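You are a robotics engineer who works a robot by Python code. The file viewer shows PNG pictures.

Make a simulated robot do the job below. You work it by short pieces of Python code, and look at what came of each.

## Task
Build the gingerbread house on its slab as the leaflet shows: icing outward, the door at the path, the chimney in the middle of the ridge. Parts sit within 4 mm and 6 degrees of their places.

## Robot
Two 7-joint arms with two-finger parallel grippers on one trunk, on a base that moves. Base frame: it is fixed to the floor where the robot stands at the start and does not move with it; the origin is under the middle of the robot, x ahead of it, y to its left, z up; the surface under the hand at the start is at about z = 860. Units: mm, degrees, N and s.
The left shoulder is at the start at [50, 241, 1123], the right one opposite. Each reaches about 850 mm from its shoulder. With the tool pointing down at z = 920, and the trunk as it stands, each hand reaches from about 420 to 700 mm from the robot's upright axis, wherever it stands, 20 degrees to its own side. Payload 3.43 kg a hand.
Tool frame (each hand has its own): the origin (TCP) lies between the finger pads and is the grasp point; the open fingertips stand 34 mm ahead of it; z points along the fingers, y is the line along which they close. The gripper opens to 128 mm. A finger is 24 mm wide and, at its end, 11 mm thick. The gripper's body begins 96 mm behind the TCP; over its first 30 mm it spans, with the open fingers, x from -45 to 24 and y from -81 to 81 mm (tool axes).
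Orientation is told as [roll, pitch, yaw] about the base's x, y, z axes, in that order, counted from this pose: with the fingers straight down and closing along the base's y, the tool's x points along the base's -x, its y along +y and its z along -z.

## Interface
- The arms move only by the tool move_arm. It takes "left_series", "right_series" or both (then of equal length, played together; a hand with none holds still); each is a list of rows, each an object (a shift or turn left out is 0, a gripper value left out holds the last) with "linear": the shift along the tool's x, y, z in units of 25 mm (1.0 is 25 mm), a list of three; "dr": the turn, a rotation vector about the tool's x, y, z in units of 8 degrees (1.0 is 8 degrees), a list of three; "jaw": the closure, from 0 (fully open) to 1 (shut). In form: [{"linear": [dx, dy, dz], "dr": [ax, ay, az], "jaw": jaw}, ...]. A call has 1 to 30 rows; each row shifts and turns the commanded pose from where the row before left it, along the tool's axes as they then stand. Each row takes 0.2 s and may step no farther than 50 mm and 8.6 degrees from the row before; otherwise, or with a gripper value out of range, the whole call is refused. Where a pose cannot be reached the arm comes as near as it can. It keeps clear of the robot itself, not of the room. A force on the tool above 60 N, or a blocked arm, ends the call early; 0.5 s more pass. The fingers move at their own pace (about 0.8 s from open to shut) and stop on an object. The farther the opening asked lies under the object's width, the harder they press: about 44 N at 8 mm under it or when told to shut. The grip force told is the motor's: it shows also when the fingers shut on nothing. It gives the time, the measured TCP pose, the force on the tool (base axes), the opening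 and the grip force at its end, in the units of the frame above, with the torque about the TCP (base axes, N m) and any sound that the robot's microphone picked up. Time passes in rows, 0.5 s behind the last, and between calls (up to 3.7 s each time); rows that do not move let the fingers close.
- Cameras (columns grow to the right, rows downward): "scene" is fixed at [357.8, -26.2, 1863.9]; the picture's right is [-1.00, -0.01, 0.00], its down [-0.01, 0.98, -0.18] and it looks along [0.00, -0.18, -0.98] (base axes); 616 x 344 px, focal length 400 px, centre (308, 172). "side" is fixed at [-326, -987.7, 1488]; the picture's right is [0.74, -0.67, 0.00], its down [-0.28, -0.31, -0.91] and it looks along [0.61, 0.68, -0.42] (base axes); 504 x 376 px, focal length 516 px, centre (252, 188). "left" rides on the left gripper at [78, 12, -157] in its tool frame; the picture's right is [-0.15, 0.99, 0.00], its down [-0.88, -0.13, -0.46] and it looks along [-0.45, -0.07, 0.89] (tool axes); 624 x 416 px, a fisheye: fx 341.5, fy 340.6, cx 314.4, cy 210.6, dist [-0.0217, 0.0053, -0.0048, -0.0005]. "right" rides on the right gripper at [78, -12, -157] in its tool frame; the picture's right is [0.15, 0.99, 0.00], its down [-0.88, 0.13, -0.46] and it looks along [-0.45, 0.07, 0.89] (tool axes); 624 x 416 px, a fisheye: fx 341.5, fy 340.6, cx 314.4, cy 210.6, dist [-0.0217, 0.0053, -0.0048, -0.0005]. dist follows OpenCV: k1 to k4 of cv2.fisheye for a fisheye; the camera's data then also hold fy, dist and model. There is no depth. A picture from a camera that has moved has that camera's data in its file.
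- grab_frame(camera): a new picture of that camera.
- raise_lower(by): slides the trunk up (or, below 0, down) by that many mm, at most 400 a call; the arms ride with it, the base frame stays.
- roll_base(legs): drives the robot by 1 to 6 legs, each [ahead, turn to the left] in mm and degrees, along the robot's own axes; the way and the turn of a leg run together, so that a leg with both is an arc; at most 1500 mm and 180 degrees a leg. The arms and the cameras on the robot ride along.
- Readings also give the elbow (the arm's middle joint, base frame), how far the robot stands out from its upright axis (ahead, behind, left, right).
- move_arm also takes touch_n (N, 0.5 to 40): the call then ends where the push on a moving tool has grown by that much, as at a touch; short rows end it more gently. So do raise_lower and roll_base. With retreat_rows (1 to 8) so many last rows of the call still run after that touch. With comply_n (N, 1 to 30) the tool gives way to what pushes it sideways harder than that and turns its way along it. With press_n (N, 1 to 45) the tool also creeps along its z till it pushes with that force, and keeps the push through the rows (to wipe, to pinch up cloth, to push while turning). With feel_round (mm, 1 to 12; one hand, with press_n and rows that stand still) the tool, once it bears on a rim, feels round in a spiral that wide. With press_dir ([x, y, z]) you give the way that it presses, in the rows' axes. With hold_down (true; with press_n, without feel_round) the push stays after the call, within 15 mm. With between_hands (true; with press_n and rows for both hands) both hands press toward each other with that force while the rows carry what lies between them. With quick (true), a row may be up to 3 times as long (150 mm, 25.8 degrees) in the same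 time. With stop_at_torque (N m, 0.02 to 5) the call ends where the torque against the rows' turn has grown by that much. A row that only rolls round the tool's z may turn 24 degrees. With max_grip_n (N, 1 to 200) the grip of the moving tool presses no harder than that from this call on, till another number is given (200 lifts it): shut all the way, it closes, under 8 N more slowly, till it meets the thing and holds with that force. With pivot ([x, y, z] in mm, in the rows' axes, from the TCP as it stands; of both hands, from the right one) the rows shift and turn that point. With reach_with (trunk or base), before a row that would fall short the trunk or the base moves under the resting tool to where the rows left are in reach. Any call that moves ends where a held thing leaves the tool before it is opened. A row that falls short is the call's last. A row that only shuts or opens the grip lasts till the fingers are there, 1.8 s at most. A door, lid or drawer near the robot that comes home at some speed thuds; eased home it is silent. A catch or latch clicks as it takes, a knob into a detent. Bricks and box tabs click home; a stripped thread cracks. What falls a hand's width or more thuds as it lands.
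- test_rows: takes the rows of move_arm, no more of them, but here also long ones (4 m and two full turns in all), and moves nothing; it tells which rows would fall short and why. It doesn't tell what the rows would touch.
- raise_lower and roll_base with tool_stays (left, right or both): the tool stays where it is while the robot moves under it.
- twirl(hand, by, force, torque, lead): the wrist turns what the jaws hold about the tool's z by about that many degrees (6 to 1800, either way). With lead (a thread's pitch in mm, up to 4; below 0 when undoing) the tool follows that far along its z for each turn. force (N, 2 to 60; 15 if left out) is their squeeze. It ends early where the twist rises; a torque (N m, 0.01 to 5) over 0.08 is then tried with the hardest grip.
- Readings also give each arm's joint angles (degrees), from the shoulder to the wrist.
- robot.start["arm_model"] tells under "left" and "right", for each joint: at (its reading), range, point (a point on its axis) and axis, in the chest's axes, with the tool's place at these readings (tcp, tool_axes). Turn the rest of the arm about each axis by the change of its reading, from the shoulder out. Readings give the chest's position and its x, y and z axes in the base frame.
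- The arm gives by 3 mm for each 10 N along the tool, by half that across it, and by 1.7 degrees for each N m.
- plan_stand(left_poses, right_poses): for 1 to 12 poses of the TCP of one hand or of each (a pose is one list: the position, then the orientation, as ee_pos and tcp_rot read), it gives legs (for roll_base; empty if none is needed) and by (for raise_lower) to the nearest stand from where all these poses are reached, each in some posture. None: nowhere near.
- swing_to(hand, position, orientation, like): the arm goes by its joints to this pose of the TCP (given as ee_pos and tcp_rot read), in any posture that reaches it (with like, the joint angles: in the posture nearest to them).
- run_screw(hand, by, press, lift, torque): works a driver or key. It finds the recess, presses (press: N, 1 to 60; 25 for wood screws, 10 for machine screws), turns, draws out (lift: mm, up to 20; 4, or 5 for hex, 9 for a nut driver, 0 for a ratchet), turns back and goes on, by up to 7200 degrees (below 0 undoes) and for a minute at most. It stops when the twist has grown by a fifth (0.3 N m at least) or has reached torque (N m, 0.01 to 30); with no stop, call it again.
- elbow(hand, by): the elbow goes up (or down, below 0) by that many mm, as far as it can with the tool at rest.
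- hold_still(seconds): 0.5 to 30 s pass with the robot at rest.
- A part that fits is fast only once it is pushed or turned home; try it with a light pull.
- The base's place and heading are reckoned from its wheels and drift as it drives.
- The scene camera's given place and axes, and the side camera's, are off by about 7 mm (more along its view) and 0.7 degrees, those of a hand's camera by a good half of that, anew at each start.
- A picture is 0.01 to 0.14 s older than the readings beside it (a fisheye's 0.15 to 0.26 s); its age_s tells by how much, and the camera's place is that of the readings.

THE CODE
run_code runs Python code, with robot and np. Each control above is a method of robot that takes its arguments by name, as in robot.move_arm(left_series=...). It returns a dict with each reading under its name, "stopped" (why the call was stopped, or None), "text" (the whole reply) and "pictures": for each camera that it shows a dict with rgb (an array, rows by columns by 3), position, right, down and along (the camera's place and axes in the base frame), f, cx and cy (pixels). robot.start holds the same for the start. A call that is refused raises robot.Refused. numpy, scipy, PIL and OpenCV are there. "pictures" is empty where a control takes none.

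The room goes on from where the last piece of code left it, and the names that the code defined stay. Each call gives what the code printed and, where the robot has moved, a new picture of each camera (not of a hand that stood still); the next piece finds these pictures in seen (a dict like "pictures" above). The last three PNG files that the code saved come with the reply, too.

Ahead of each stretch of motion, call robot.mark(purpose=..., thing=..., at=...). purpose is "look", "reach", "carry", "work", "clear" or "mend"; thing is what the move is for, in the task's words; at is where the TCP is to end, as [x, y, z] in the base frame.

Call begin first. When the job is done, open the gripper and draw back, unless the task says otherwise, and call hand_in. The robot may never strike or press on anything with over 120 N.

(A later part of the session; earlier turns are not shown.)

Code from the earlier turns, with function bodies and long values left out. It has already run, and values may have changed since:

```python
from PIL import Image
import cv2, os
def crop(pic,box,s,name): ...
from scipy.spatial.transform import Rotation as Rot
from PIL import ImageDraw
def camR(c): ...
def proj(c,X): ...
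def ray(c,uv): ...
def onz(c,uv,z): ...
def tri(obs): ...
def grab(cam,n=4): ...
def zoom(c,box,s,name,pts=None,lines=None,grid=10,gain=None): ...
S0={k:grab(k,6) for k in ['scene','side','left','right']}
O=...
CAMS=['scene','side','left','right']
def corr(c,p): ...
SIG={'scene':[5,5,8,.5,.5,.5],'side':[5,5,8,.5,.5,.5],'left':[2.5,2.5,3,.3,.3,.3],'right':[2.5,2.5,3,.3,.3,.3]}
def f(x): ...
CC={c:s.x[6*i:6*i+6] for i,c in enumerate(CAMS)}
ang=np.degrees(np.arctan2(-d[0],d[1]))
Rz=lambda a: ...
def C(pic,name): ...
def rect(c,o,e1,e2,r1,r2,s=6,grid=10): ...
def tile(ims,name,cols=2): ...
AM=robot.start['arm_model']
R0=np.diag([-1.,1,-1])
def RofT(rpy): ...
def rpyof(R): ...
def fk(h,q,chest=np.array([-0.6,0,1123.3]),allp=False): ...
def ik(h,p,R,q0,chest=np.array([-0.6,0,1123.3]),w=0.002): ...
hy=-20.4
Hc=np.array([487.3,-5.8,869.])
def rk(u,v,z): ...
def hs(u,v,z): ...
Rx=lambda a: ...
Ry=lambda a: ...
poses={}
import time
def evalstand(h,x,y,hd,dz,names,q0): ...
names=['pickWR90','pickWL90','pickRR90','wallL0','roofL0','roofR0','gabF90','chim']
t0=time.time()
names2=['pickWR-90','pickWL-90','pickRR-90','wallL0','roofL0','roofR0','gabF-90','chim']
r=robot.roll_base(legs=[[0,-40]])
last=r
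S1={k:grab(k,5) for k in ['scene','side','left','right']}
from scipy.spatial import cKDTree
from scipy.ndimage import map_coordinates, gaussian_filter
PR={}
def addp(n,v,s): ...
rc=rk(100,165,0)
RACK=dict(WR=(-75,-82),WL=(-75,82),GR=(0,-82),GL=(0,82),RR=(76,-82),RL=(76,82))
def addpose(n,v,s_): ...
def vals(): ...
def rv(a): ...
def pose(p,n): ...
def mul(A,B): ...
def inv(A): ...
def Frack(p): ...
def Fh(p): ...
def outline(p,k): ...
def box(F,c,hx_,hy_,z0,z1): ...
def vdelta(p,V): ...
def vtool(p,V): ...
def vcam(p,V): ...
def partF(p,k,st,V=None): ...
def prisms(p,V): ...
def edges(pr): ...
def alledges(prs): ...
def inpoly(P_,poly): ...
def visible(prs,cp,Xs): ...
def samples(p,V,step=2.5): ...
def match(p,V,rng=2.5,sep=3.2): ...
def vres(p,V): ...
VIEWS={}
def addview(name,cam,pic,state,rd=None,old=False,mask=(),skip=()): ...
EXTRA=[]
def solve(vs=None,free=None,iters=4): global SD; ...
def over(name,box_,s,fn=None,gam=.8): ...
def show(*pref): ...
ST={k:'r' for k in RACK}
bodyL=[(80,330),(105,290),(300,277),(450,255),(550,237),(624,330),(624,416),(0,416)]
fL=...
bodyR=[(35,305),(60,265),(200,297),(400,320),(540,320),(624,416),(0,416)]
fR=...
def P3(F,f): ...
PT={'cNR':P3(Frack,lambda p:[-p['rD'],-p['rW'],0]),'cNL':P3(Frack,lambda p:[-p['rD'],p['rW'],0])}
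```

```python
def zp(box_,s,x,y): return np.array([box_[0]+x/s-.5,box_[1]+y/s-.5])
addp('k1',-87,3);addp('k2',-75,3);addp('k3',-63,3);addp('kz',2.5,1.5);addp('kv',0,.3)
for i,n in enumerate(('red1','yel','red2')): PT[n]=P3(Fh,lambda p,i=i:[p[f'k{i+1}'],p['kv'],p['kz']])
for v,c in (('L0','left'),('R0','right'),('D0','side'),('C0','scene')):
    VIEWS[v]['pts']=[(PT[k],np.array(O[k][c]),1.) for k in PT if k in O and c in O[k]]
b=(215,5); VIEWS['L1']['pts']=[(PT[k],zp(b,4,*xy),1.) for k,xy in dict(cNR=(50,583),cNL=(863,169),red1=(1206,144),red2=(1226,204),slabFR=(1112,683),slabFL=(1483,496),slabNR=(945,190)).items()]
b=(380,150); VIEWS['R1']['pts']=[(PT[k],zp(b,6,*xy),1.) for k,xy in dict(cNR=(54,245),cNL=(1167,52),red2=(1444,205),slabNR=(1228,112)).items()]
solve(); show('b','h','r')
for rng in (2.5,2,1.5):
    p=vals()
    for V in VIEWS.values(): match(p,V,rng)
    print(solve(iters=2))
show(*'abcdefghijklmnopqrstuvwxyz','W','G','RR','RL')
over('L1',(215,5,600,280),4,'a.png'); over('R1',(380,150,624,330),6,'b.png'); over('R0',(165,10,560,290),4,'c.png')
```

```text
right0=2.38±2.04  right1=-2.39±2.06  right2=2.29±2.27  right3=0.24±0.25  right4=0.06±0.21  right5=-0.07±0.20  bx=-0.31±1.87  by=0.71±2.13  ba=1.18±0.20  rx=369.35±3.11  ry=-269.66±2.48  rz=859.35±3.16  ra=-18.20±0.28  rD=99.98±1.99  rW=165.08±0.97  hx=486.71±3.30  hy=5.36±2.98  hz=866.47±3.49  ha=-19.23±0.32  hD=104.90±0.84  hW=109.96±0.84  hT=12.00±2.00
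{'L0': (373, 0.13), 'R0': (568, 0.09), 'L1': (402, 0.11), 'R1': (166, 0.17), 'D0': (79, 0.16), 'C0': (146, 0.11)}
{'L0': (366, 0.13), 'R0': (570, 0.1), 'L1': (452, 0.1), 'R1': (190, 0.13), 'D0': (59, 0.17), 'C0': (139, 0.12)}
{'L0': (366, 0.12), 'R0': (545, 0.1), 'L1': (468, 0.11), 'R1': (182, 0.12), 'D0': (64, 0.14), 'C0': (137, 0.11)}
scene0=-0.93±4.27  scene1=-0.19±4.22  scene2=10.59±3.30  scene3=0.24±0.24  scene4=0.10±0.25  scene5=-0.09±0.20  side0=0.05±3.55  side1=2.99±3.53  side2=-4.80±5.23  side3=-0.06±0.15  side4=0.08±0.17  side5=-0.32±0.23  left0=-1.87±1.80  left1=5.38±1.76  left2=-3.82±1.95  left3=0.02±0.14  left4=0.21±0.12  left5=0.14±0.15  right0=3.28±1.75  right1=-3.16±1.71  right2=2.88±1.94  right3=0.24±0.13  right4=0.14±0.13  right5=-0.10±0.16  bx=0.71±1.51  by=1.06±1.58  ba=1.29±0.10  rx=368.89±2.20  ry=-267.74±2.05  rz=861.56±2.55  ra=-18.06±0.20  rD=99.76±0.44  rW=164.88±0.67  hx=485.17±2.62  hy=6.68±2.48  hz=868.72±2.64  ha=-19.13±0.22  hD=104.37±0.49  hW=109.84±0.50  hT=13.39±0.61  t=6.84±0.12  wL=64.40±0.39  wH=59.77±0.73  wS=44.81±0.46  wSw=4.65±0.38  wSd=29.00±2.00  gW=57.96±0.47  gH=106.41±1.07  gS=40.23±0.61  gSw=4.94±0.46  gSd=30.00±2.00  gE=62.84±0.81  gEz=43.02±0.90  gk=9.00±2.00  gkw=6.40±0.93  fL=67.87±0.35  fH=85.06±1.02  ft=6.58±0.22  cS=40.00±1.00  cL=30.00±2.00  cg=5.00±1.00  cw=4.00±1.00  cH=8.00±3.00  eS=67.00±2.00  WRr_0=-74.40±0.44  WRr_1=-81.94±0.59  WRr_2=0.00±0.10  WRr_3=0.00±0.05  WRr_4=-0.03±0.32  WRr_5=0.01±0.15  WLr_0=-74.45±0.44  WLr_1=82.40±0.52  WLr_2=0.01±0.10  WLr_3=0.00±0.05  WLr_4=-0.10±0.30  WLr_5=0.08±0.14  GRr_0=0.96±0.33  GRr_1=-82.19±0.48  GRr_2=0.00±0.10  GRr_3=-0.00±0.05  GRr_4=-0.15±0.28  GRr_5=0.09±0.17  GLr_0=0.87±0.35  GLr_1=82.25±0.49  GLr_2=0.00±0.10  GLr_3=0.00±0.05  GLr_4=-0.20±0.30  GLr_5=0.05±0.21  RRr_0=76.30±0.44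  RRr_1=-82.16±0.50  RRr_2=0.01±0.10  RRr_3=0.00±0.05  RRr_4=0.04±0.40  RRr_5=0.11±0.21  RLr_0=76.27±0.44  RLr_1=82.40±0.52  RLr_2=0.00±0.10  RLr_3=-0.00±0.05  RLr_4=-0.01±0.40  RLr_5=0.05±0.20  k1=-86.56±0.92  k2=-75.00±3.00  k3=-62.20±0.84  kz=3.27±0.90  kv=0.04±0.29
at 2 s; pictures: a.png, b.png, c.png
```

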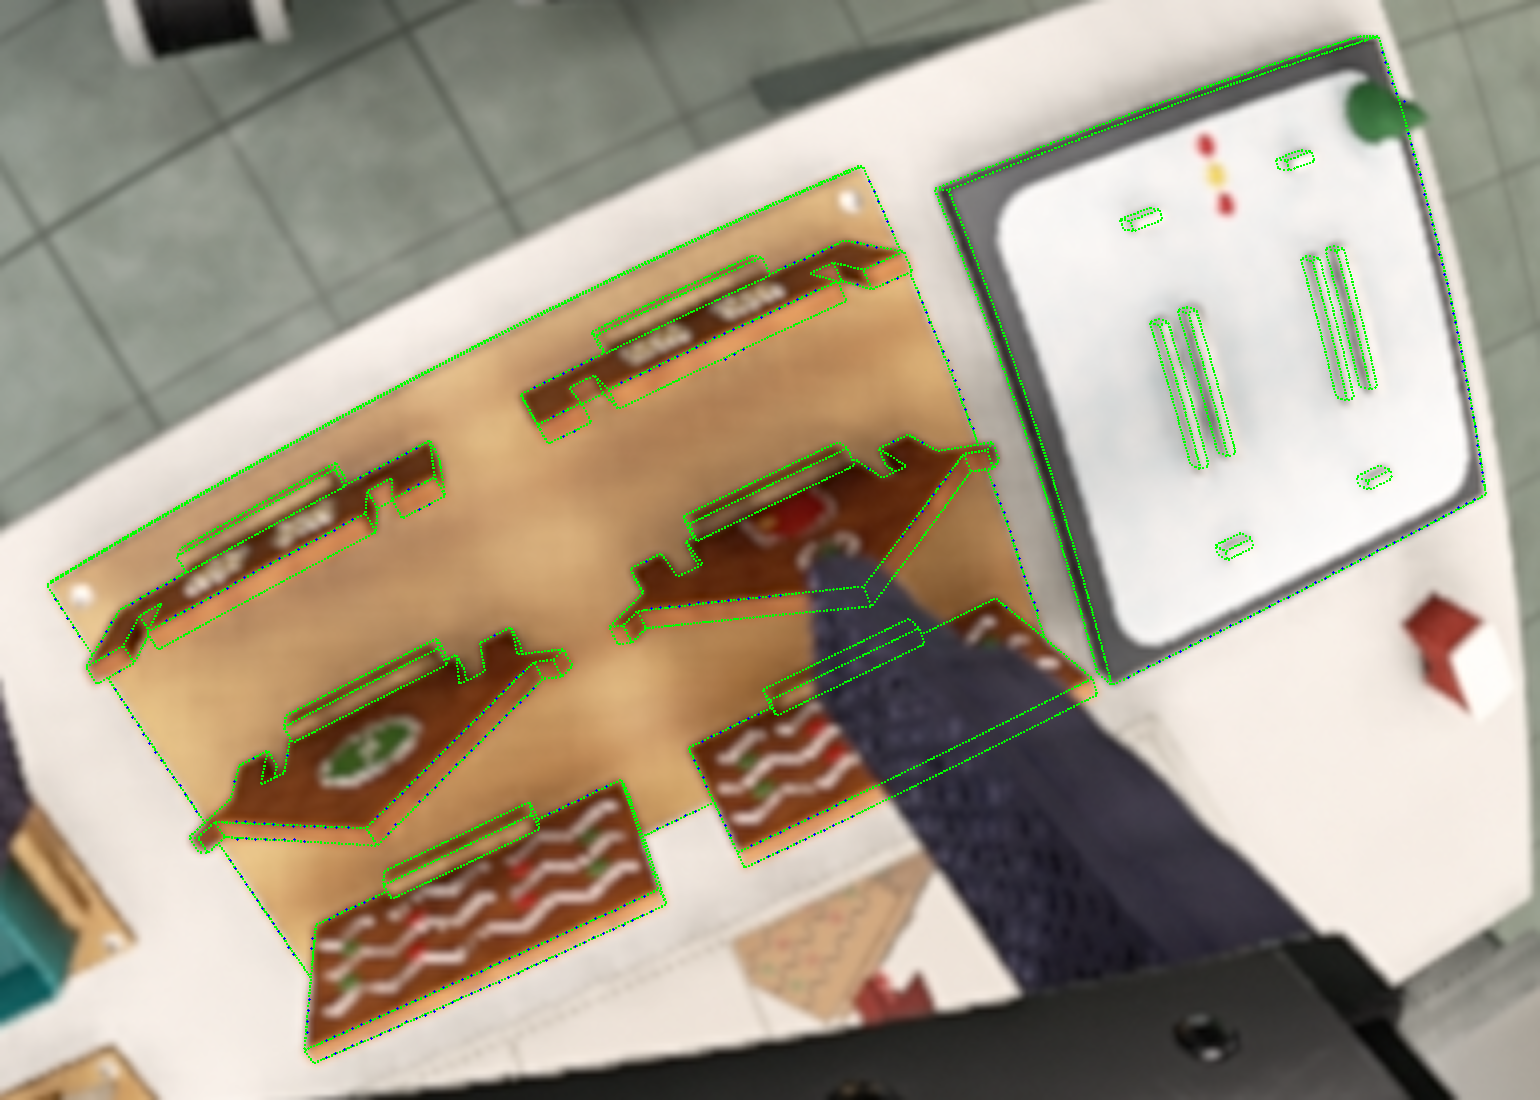

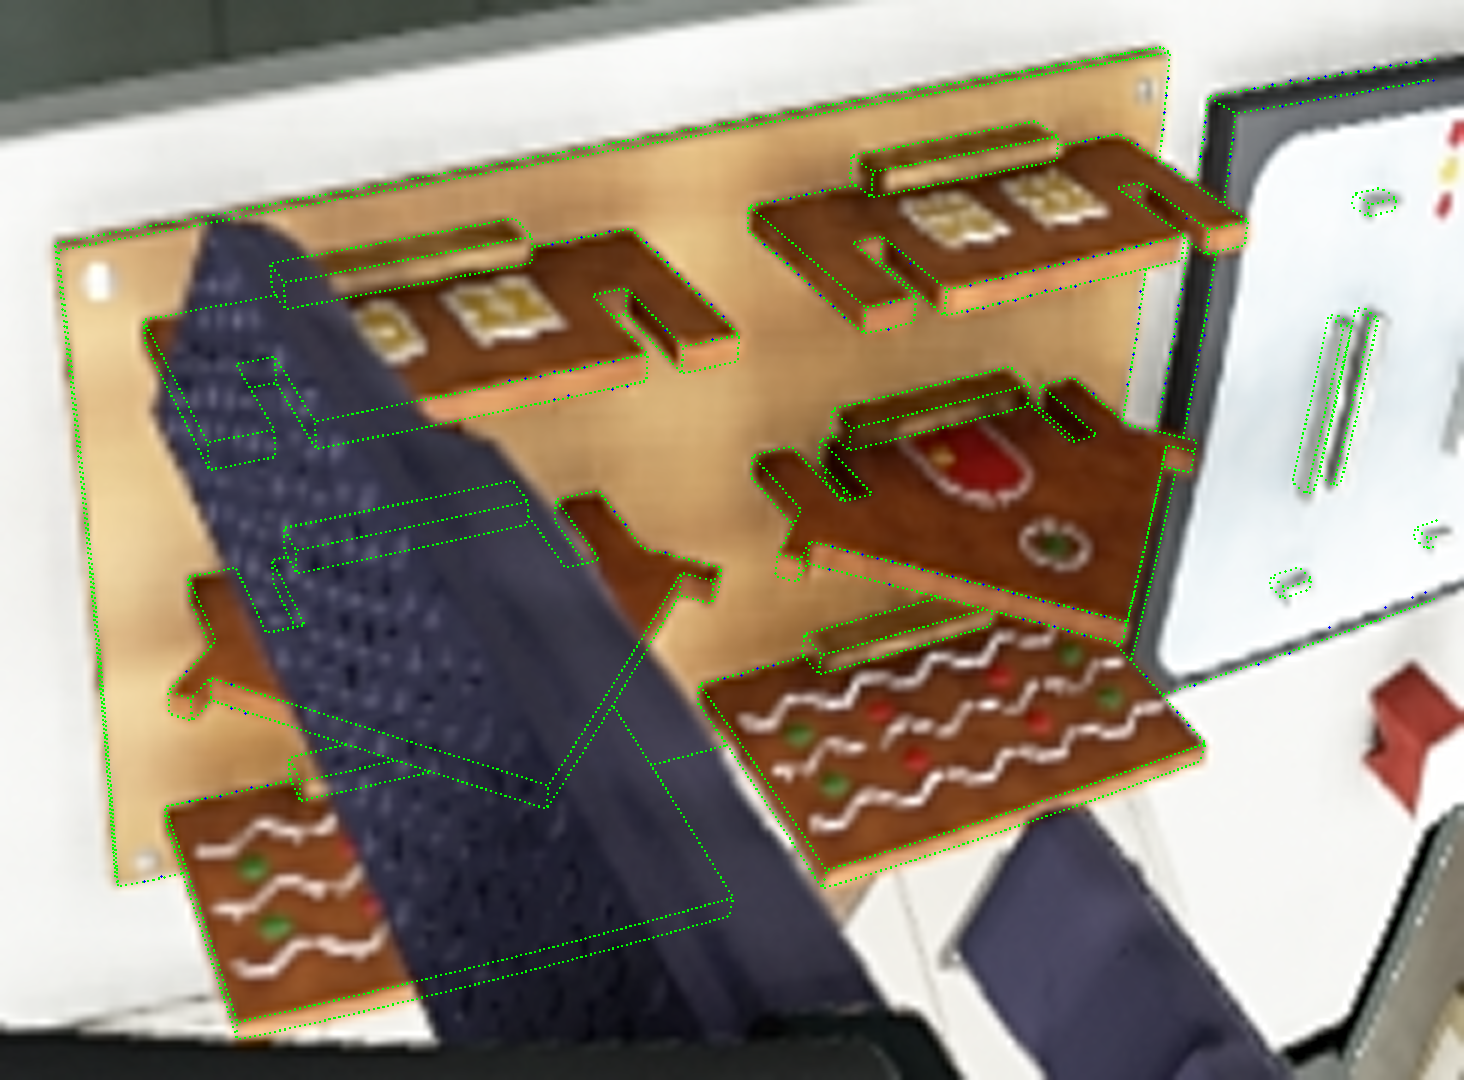

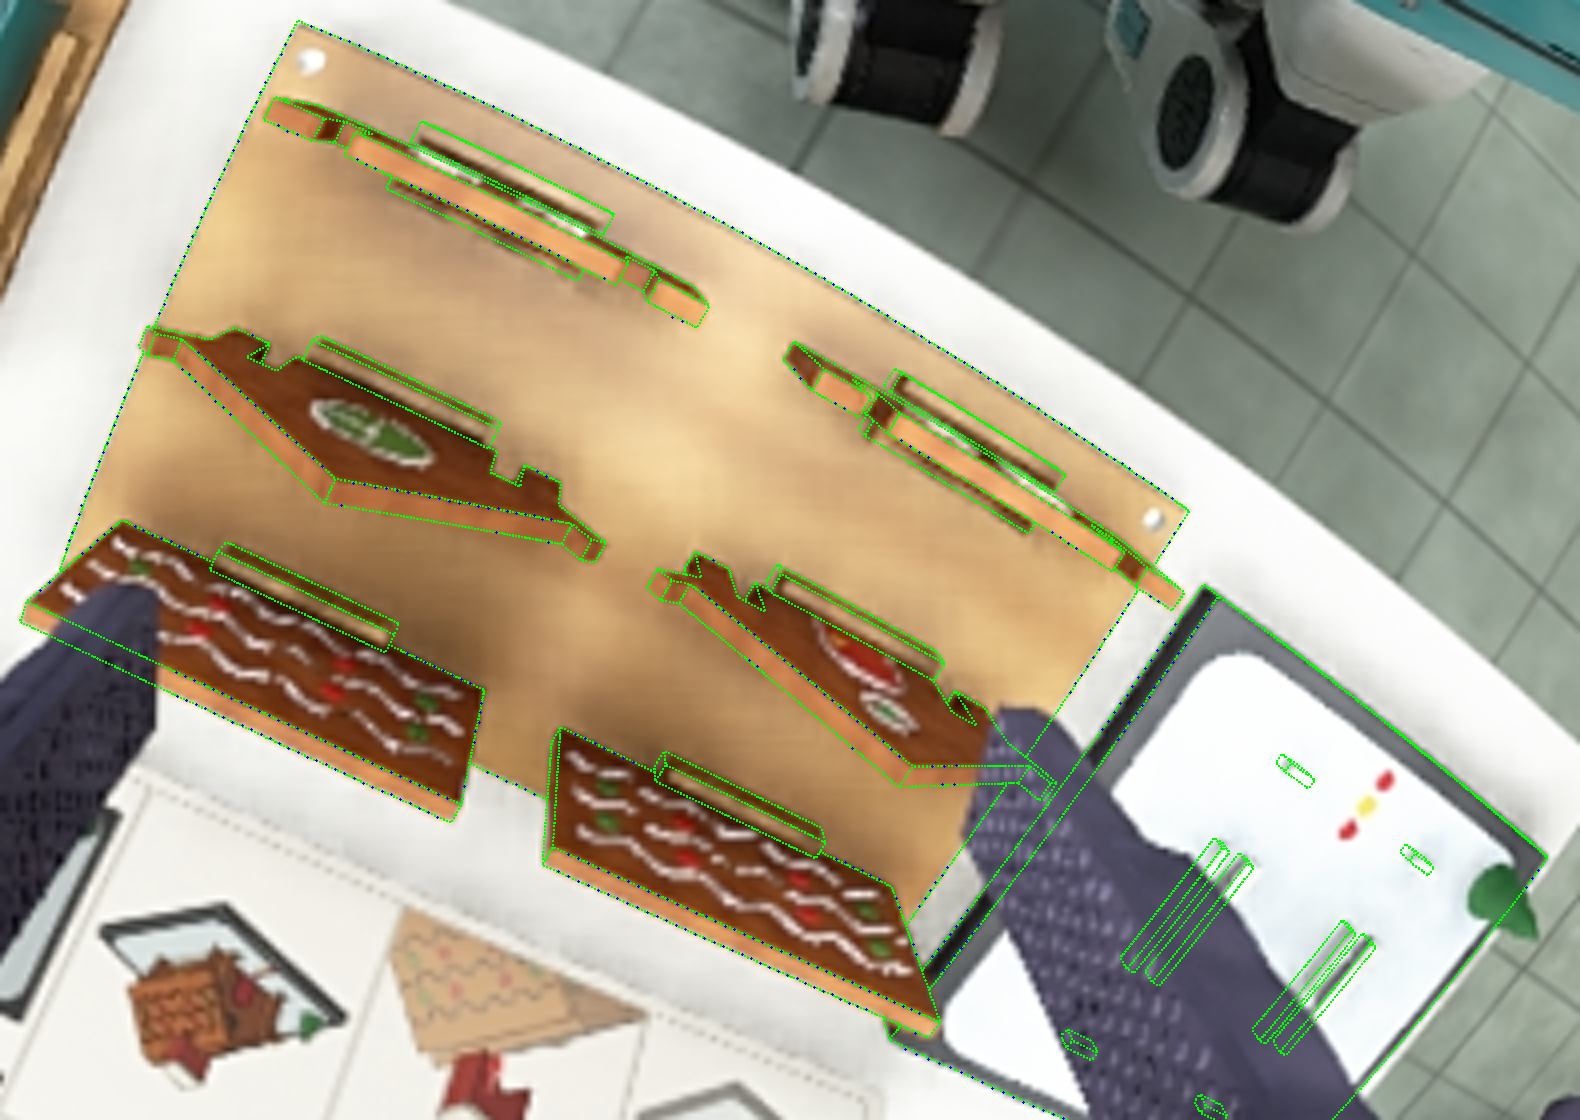

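```python
def cur(): return np.array(last['left_ee_pos'],float),RofT(last['left_tcp_rot'])
JAW=0.0
def jw(mm): return float(np.clip(1-mm/128,0,1))
def torows(Ps,jaws=None):
    rows=[]
    for i in range(1,len(Ps)):
        (p0,Ra),(p1,Rb)=Ps[i-1],Ps[i]
        row=dict(linear=[float(x) for x in Ra.T@(p1-p0)/25],dr=[float(x) for x in Rot.from_matrix(Ra.T@Rb).as_rotvec(degrees=True)/8])
        if jaws is not None and jaws[i] is not None: row['jaw']=float(jaws[i])
        rows.append(row)
    return rows
def ease(n):
    v=np.minimum(np.minimum(np.arange(1,n+1),np.arange(n,0,-1))/3,1); return np.r_[0,np.cumsum(v)]/v.sum()
def resample(D,vmax=35,wmax=8.2):
    cost=[max(np.linalg.norm(b[0]-a[0])/vmax,np.degrees(Rot.from_matrix(a[1].T@b[1]).magnitude())/wmax) for a,b in zip(D,D[1:])]
    cum=np.r_[0,np.cumsum(cost)]+np.arange(len(D))*1e-9; n=1
    while np.diff(ease(n)).max()*cum[-1]>1: n+=1
    out=[]
    for s_ in ease(n)*cum[-1]:
        i=min(np.searchsorted(cum,s_,side='right')-1,len(D)-2); f_=(s_-cum[i])/(cum[i+1]-cum[i]); a,b=D[i],D[i+1]
        out.append((a[0]+(b[0]-a[0])*f_,a[1]@Rot.from_rotvec(Rot.from_matrix(a[1].T@b[1]).as_rotvec()*f_).as_matrix()))
    return out
def brief(r):
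    print('t',r['time'],'pos',r['left_ee_pos'],'rot',r['left_tcp_rot'],'F',r['left_wrist_force'],'T',r['left_wrist_torque'],'open',r['left_opening'],'grip',r['left_gripper_force'],'\n  q',r['left_joint angles'],'chest',r['chest position'],'base',r['robot x, y, heading'],'stopped:',r['stopped'])
    known=set(robot.start)
    for l in r['text'].splitlines():
        if l.split(':')[0] not in known: print('  >',l)
def run(rows,**kw):
    global last
    last=robot.move_arm(left_series=rows,**kw); brief(last); return last
def line(T,vmax=35,jaw=None,**kw):
    rows=torows(resample([cur(),T],vmax))
    if jaw is not None: rows[0]['jaw']=jaw
    return run(rows,**kw)
GR_=Rz(90)@R0   # tool axes in the part's frame
def grasp(k,z,st='r'): return mul(partF(vals(),k,st),(np.array([0,0,z]),GR_))
T=grasp('WR',60+34+30)
rows=torows(resample([cur(),T])); rows[0]['jaw']=jw(40)
print(len(rows),robot.test_rows(left_series=rows)['text'])
robot.mark(purpose='reach',thing='side wall',at=[float(x) for x in grasp('WR',60)[0]])
run(rows); print(T[0],rpyof(T[1]))
```

```text
16 every row is in reach
t 5.7 pos [272.2, -324.7, 984.7] rot [-0.2, -0.3, 72.1] F [-0.2, 0.2, 0.0] T [0.01, 0.0, 0.0] open 40.2 grip 0.0 
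  q [117.2, -4.5, -105.1, 77.8, -59.5, 80.9, 6.3] chest [-0.8, -1.4, 1123.8] base [0.8, -1.2, -38.4] stopped: None
  > left joints allow a turn about the tool's z of: [180.0, -150.0]
[ 272.69 -322.56  985.56] [-0.03 -0.   71.95]
at 6 s; pictures: scene, left, side
```

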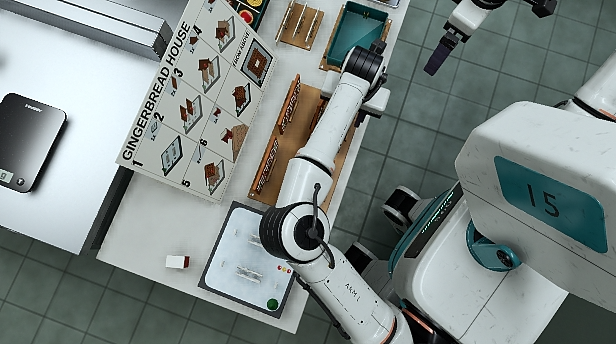

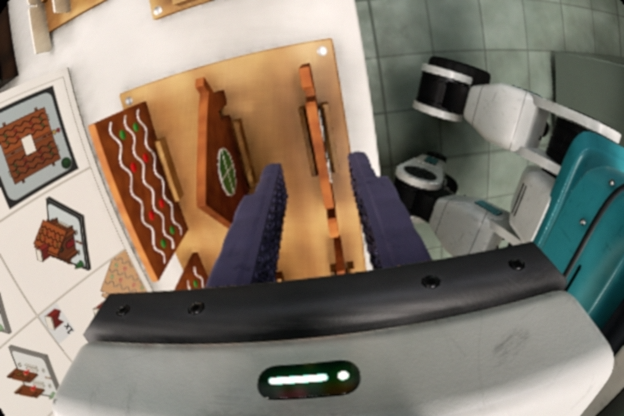

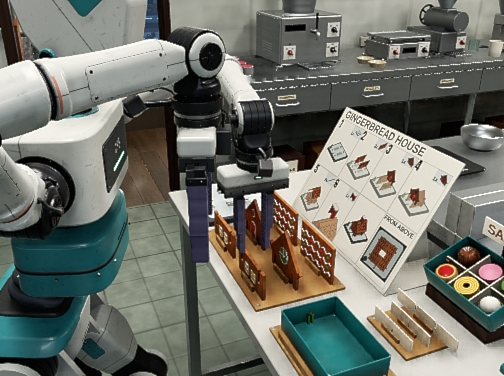

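```python
def fingermask(V,op):
    p=vals(); c=vcam(p,V); T=vtool(p,V); out=[]
    for s_ in (-1,1):
        pts=[(x,s_*(op/2+y),z) for z,th,w in ((35,12,13),(-30,22,14),(-96,32,16)) for x in (-w,w) for y in (0,th)]
        out.append(cv2.convexHull(proj(c,np.array(pts)@T[1].T+T[0]).astype(np.int32))[:,0])
    return out
def newview(name,n=5,skip=()):
    V=addview(name,'left',grab('left',n),ST,last,False,[bodyL],skip); V['op']=last['left_opening']; V['rd']=last
    m=np.zeros(V['mask'].shape,np.uint8)
    for pl in fingermask(V,V['op']): cv2.fillPoly(m,[pl],1)
    V['mask']|=cv2.dilate(m,np.ones((7,7),np.uint8))>0
    return V
V=newview('L2')
im=over('L2',(80,30,450,300),4,'a.png')
def fpts(V,op):
    T=vtool(vals(),V); return np.array([(x,s_*(op/2+y),34) for s_ in (-1,1) for x,y in ((12,0),(12,11),(-12,0))])@T[1].T+T[0]
zoom(vcam(vals(),V),(240,135,410,240),8,'b.png',pts=fpts(V,40.2))
zoom(vcam(vals(),VIEWS['L1']),(180,125,460,230),5,'c.png',pts=fpts(VIEWS['L1'],128.2))
```

```text
at 6 s; pictures: a.png, b.png, c.png
```

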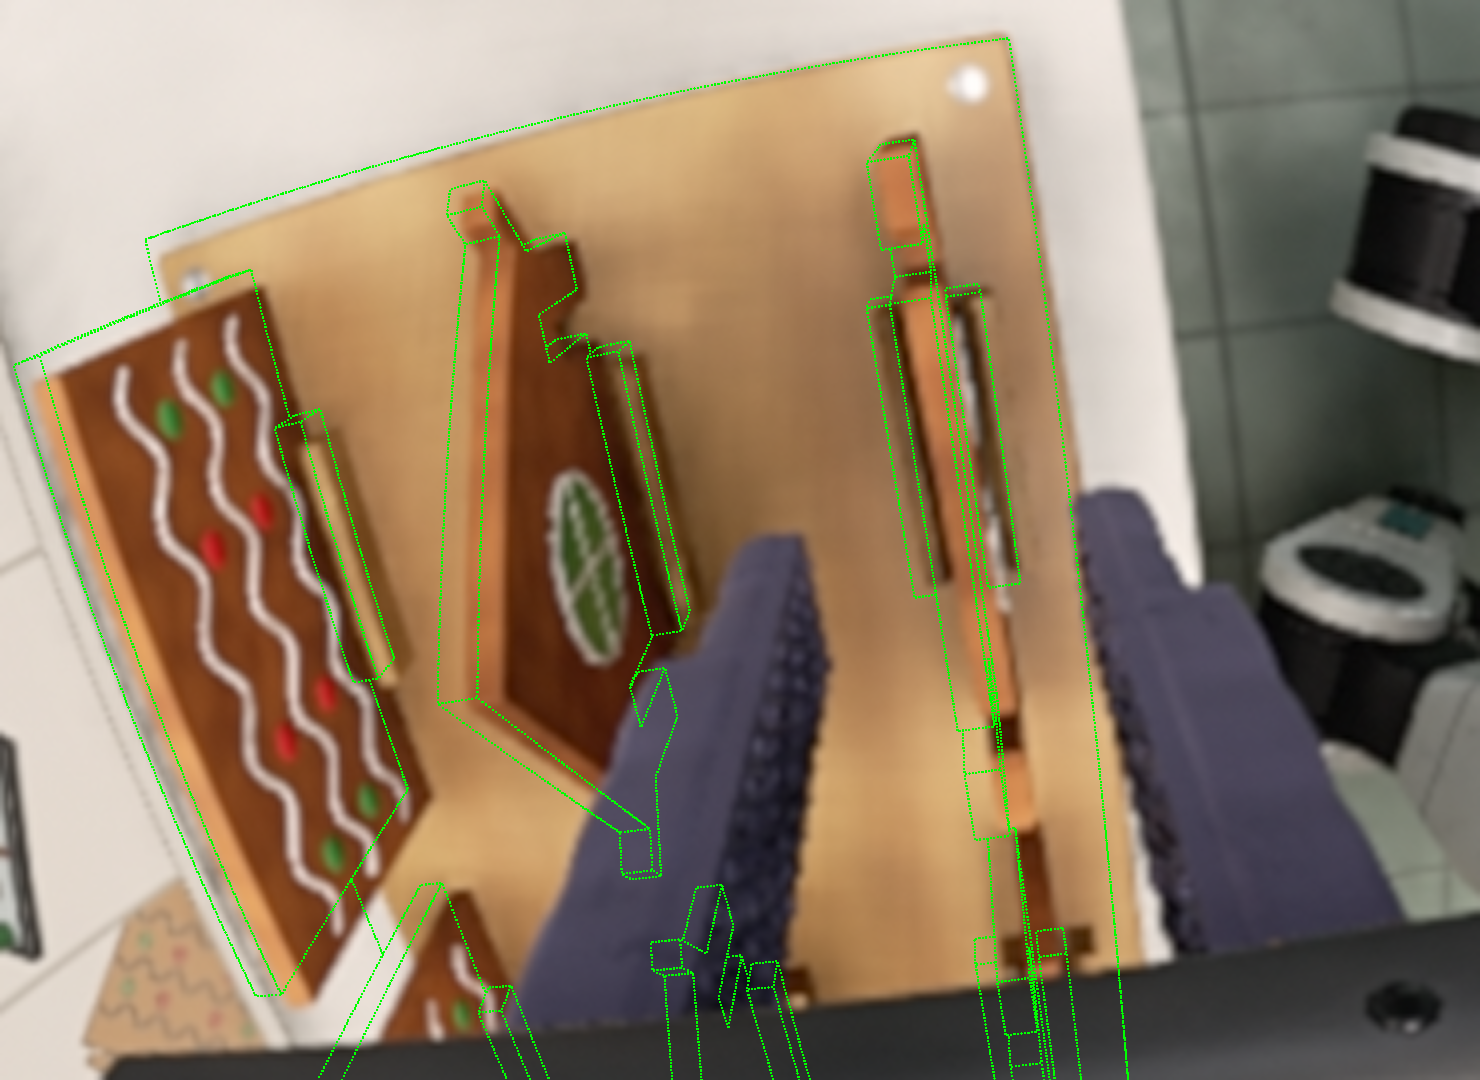

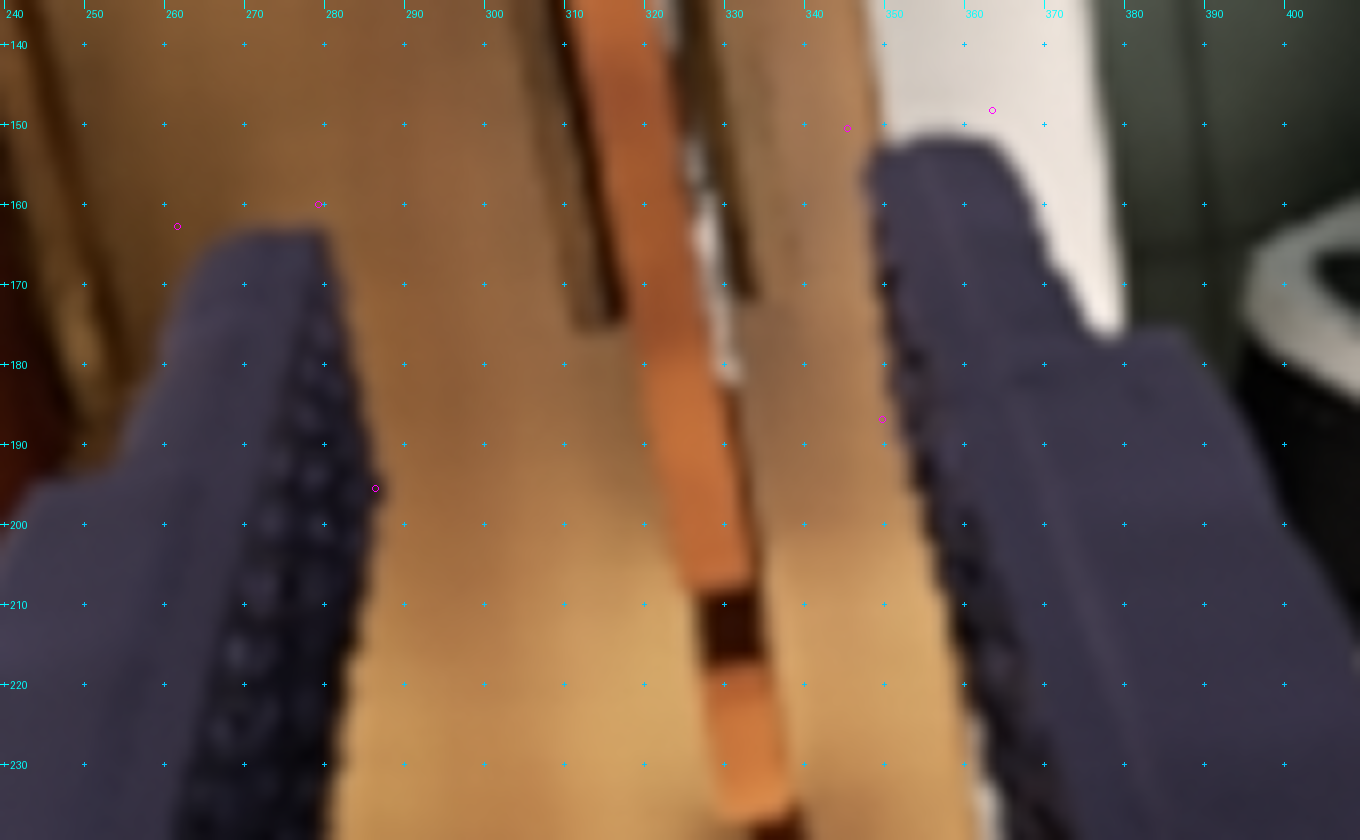

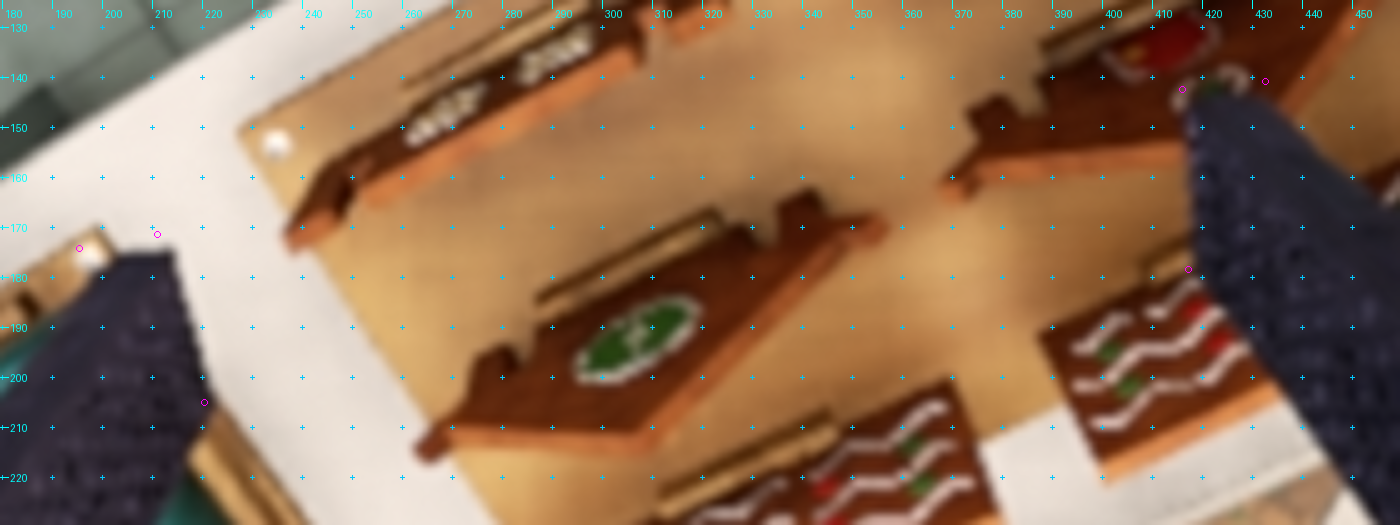

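```python
g=robot.grab_frame(camera='left'); print(g['text']); print(g.keys())
for c in (last['pictures'].get('left'),seen['left'],V['pic'],g['pictures']['left']):
    if c: print(c['position'],c['right'],c['along'],c['age_s'],np.abs(c['rgb'].astype(float)-V['pic']['rgb']).mean())
T=V['tcp']; print((V['pic']['position']-T[0])@T[1], T[1].T@camR(V['pic']))
T=VIEWS['L1']['tcp']; print((S1['left']['position']-T[0])@T[1], T[1].T@camR(S1['left']))
R2=grab('right',3); print(R2['position'],S1['right']['position'],R2['right'],S1['right']['right'])
zoom(R2,(380,150,624,330),6,'a.png')
print(fk('left',last['left_joint angles'],np.zeros(3))[0]@Rz(-38.2).T+last['chest position'], rpyof(Rz(-38.2)@fk('left',last['left_joint angles'])[1]))
```

```text
taken
dict_keys(['stopped', 'text', 'taken', 'pictures'])
[ 236.8 -394.4 1140.1] [-0.9   0.44 -0.  ] [ 0.21  0.41 -0.89] 0.216 7.338692677514793
[ 236.8 -394.4 1140.1] [-0.9   0.44 -0.  ] [ 0.21  0.41 -0.89] 0.216 0.0
[ 236.8 -394.4 1140.1] [-0.9   0.44 -0.  ] [ 0.21  0.41 -0.89] 0.216 0.7342602009368835
[  76.39   11.72 -155.84] [[-0.15 -0.88 -0.45]
 [ 0.99 -0.13 -0.07]
 [-0.   -0.45  0.89]]
[  76.87   12.03 -155.52] [[-0.15 -0.88 -0.45]
 [ 0.99 -0.13 -0.07]
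 [-0.   -0.46  0.89]]
[   8.7 -395.3 1290.9] [   9.2 -395.  1291. ] [ 0.5   0.87 -0.  ] [ 0.5   0.87 -0.  ]
[ 271.83 -324.95  984.47] [-0.1  -0.34 72.05]
at 6 s; pictures: a.png
```

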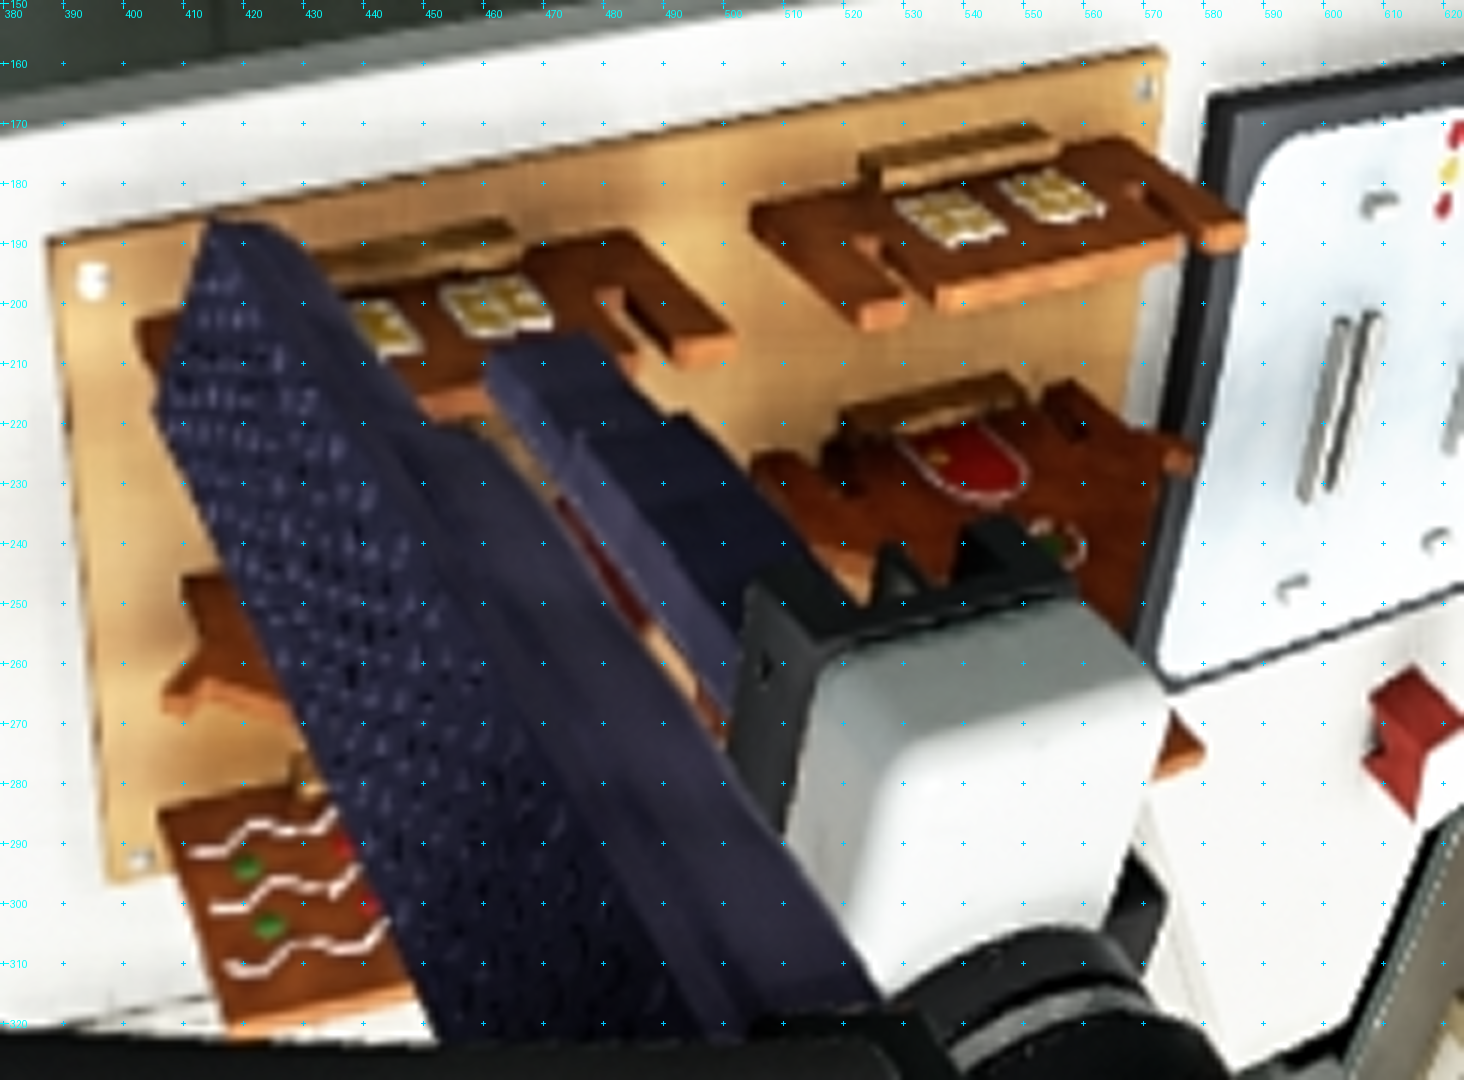

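```python
print(last['pictures'].keys(), seen.keys())
last=robot.hold_still(seconds=0.5); brief(last)
c=grab('left',4); print(c['position'],c['right']*100,V['pic']['right']*100,c['age_s'],np.abs(c['rgb']-V['pic']['rgb']).mean())
V=newview('L2')
im=over('L2',(80,30,450,300),4,'a.png')
```

```text
dict_keys([]) dict_keys(['scene', 'right', 'left', 'side'])
t 6.2 pos [272.1, -324.6, 985.1] rot [-0.3, -0.2, 71.9] F [0.2, -0.5, 0.0] T [-0.01, 0.03, -0.01] open 40.2 grip 0.0 
  q [117.2, -4.4, -105.1, 77.9, -59.6, 80.8, 6.2] chest [-0.8, -1.4, 1123.8] base [0.8, -1.2, -38.4] stopped: None
  > left_mean force: [0.21, 0.5, 0.26]
  > right_mean force: [-0.21, -0.05, -0.16]
[ 236.6 -394.  1140.6] [-89.51  44.58  -0.21] [-89.63  44.34  -0.16] 0.227 13.935673166810489
at 6 s; pictures: scene, side, a.png
```

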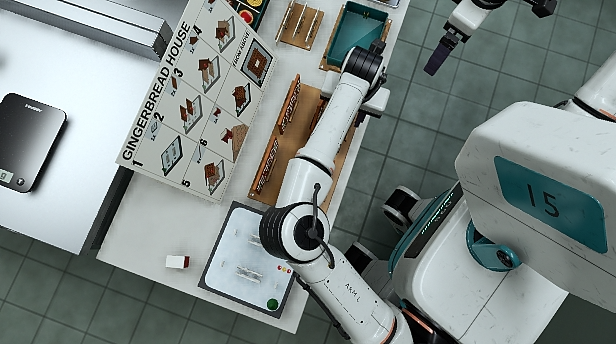

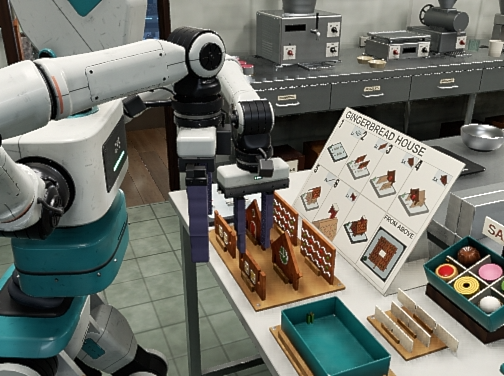

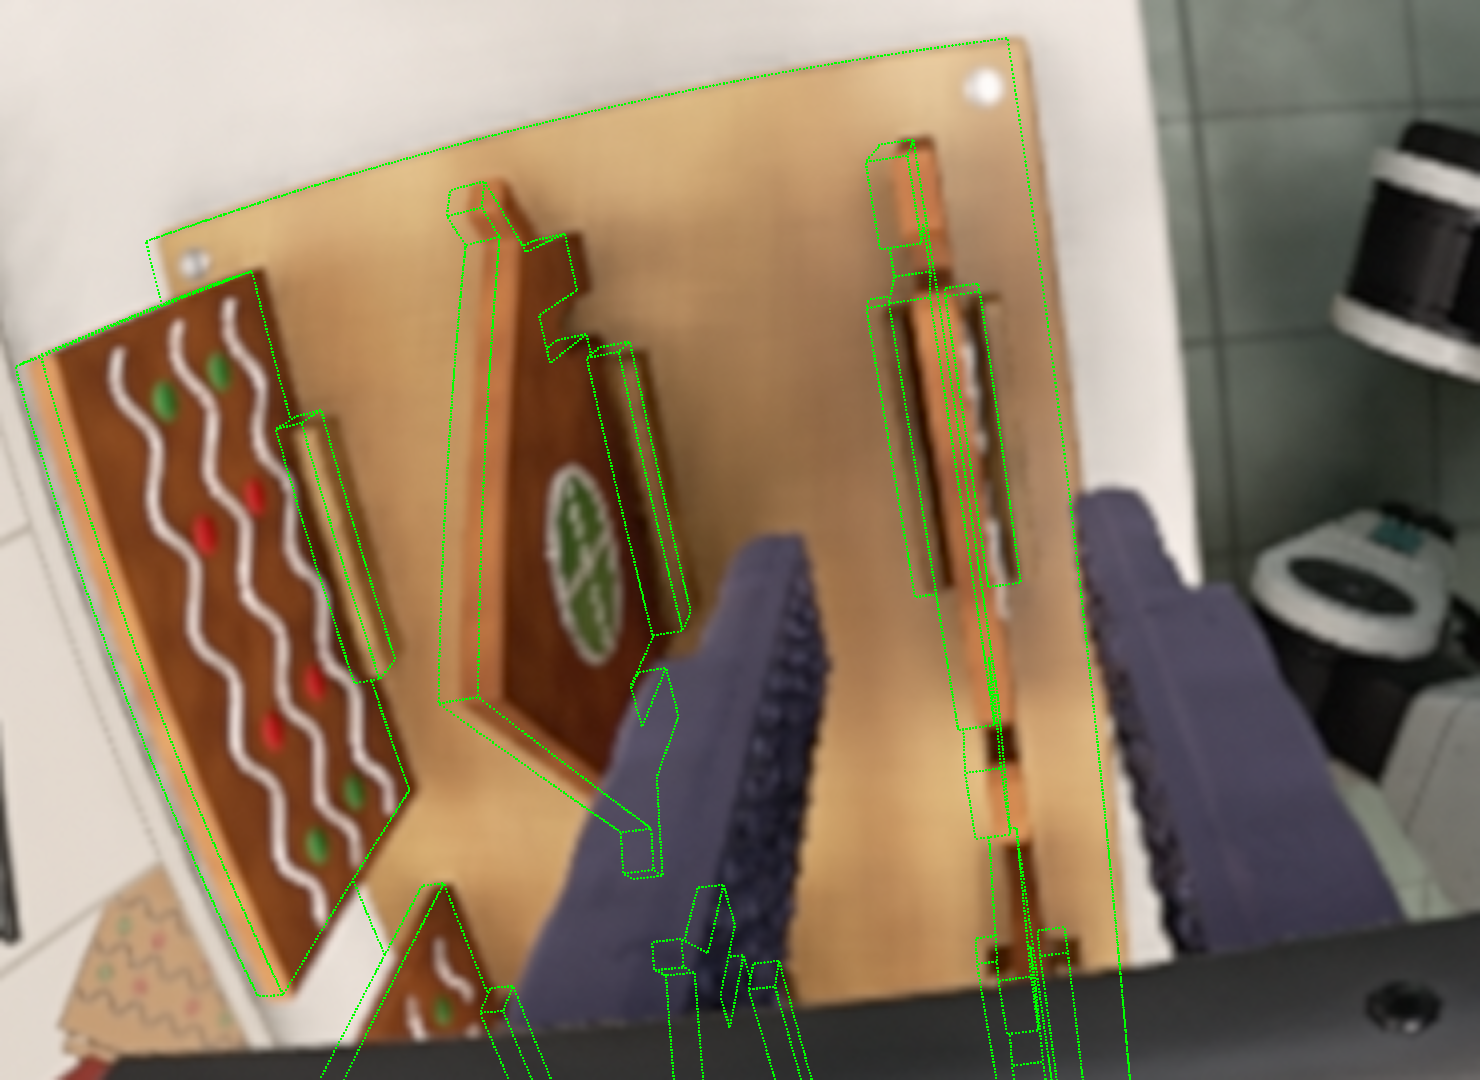

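```python
MNT=(np.array([77,11.7,-155.8]),camR(dict(right=[-.1452,.9894,0],down=[-.8803,-.1293,-.4563],along=[-.4515,-.066,.8898])))
def camtool(c): return mul((np.array(c['position']),camR(c)),inv(MNT))
def cur(): return camtool(robot.grab_frame(camera='left')['pictures']['left'])
def newview(name,n=4,skip=(),wait=True):
    global last
    if wait: last=robot.hold_still(seconds=0.5)
    V=addview(name,'left',grab('left',n),ST,last,False,[bodyL],skip); V['op']=last['left_opening']; V['rd']=last; V['tcp']=camtool(V['pic'])
    m=np.zeros(V['mask'].shape,np.uint8)
    for pl in fingermask(V,V['op']): cv2.fillPoly(m,[pl],1)
    V['mask']|=cv2.dilate(m,np.ones((7,7),np.uint8))>0
    print(name,'tool',V['tcp'][0],rpyof(V['tcp'][1]),'read',last['left_ee_pos'],last['left_tcp_rot'],'F',last.get('left_mean force'))
    return V
for n in ('L0','L1','L2'): VIEWS[n]['tcp']=camtool(VIEWS[n]['pic']); print(VIEWS[n]['tcp'][0],rpyof(VIEWS[n]['tcp'][1]))
for n in ('L1','R1'):
    for i,s_ in ((0,2.5),(1,2.5),(5,.35),(3,.15),(4,.15)): PR[f'{n}_{i}'][2]=s_
def fit(vs,free=None,rngs=(5,3,2,1.5)):
    for rng in rngs:
        p=vals()
        for v in vs: match(p,VIEWS[v],rng,max(3.2,rng*1.6))
        out=solve(vs if free else None,free,iters=2)
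    print(out)
def six(*ns): return [f'{n}_{i}' for n in ns for i in range(6)]
def lock(name,extra=(),rngs=(7,5,3,2,1.5)):
    ks=six(name); old=[PR[k][2] for k in ks]
    for k,s_ in zip(ks,(4,4,4,.5,.5,.5)): PR[k][2]=s_
    fit([name],ks+six(*extra),rngs); show(name+'_',*[e+'_' for e in extra])
    for k,s_ in zip(ks,old): PR[k][2]=s_
lock('L2')
# finger tips as seen by the hand camera
addp('ftx',10.5,1.5); addp('fto',0,1)
for v,op,uvs in (('L2',40.2,((280.5,163),(347.5,153.3))),('L0',128.2,((214.3,174),(416.5,144.7)))):
    for s_,uv in zip((-1,1),uvs): VIEWS[v]['pts'].append((P3(lambda p,v=v:vtool(p,VIEWS[v]),lambda p,s_=s_,op=op:[p['ftx'],s_*(op/2+p['fto']),34]),np.array(uv),1.))
t0=time.time(); print(solve(iters=3),time.time()-t0)
show('left','r','h','t','w','g','f','L','WR')
over('L2',(80,30,450,300),4,'a.png')
print(grasp('WR',60)[0])
```

```text
[ 369.6   -35.48 1171.05] [ 0.01 -0.04 -0.  ]
[ 270.2  -255.61 1170.85] [ -0.07  -0.02 -38.2 ]
[ 272.17 -324.27  985.  ] [-0.15 -0.12 71.87]
{'L2': (312, 0.25)}
L2_0=0.10±0.24  L2_1=0.55±0.31  L2_2=-5.31±0.40  L2_3=0.31±0.19  L2_4=1.50±0.15  L2_5=0.34±0.08
{'L0': (366, 0.15), 'R0': (545, 0.12), 'L1': (468, 0.13), 'R1': (182, 0.11), 'D0': (64, 0.2), 'C0': (137, 0.13), 'L2': (312, 0.38)} 6.671995639801025
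left0=-3.29±0.56  left1=5.10±1.02  left2=-3.89±1.41  left3=-0.31±0.12  left4=0.48±0.11  left5=0.21±0.13  right0=8.14±1.06  right1=-0.61±1.17  right2=2.81±1.48  right3=-0.14±0.13  right4=0.17±0.13  right5=-0.15±0.15  rx=369.13±0.65  ry=-271.14±0.66  rz=872.95±1.67  ra=-18.21±0.15  rD=97.75±0.30  rW=161.23±0.40  hx=483.66±1.06  hy=-3.32±0.84  hz=880.67±1.75  ha=-19.29±0.18  hD=102.44±0.35  hW=107.63±0.33  hT=13.12±0.60  t=6.69±0.11  wL=62.96±0.32  wH=58.69±0.70  wS=44.08±0.33  wSw=4.45±0.31  wSd=29.00±2.00  gW=56.83±0.43  gH=104.56±1.02  gS=39.77±0.60  gSw=5.06±0.46  gSd=30.00±2.00  gE=61.91±0.57  gEz=41.97±0.71  gk=8.96±2.00  gkw=5.64±0.74  fL=66.40±0.26  fH=84.97±0.88  ft=6.28±0.19  WRr_0=-73.35±0.34  WRr_1=-80.15±0.44  WRr_2=0.00±0.10  WRr_3=0.00±0.05  WRr_4=-0.50±0.31  WRr_5=-0.11±0.15  L0_0=0.33±0.38  L0_1=-0.00±0.39  L0_2=0.66±0.36  L0_3=-0.15±0.07  L0_4=-0.04±0.07  L0_5=0.05±0.07  L1_0=0.78±0.76  L1_1=-3.69±1.17  L1_2=0.24±0.35  L1_3=0.04±0.11  L1_4=-0.05±0.11  L1_5=-0.28±0.12  L2_0=-0.33±0.38  L2_1=-0.14±0.39  L2_2=-0.85±0.36  L2_3=0.03±0.08  L2_4=0.17±0.08  L2_5=0.02±0.07  ftx=9.12±0.86  fto=-0.05±0.40
[ 273.92 -324.2   932.95]
at 6 s; pictures: a.png
```

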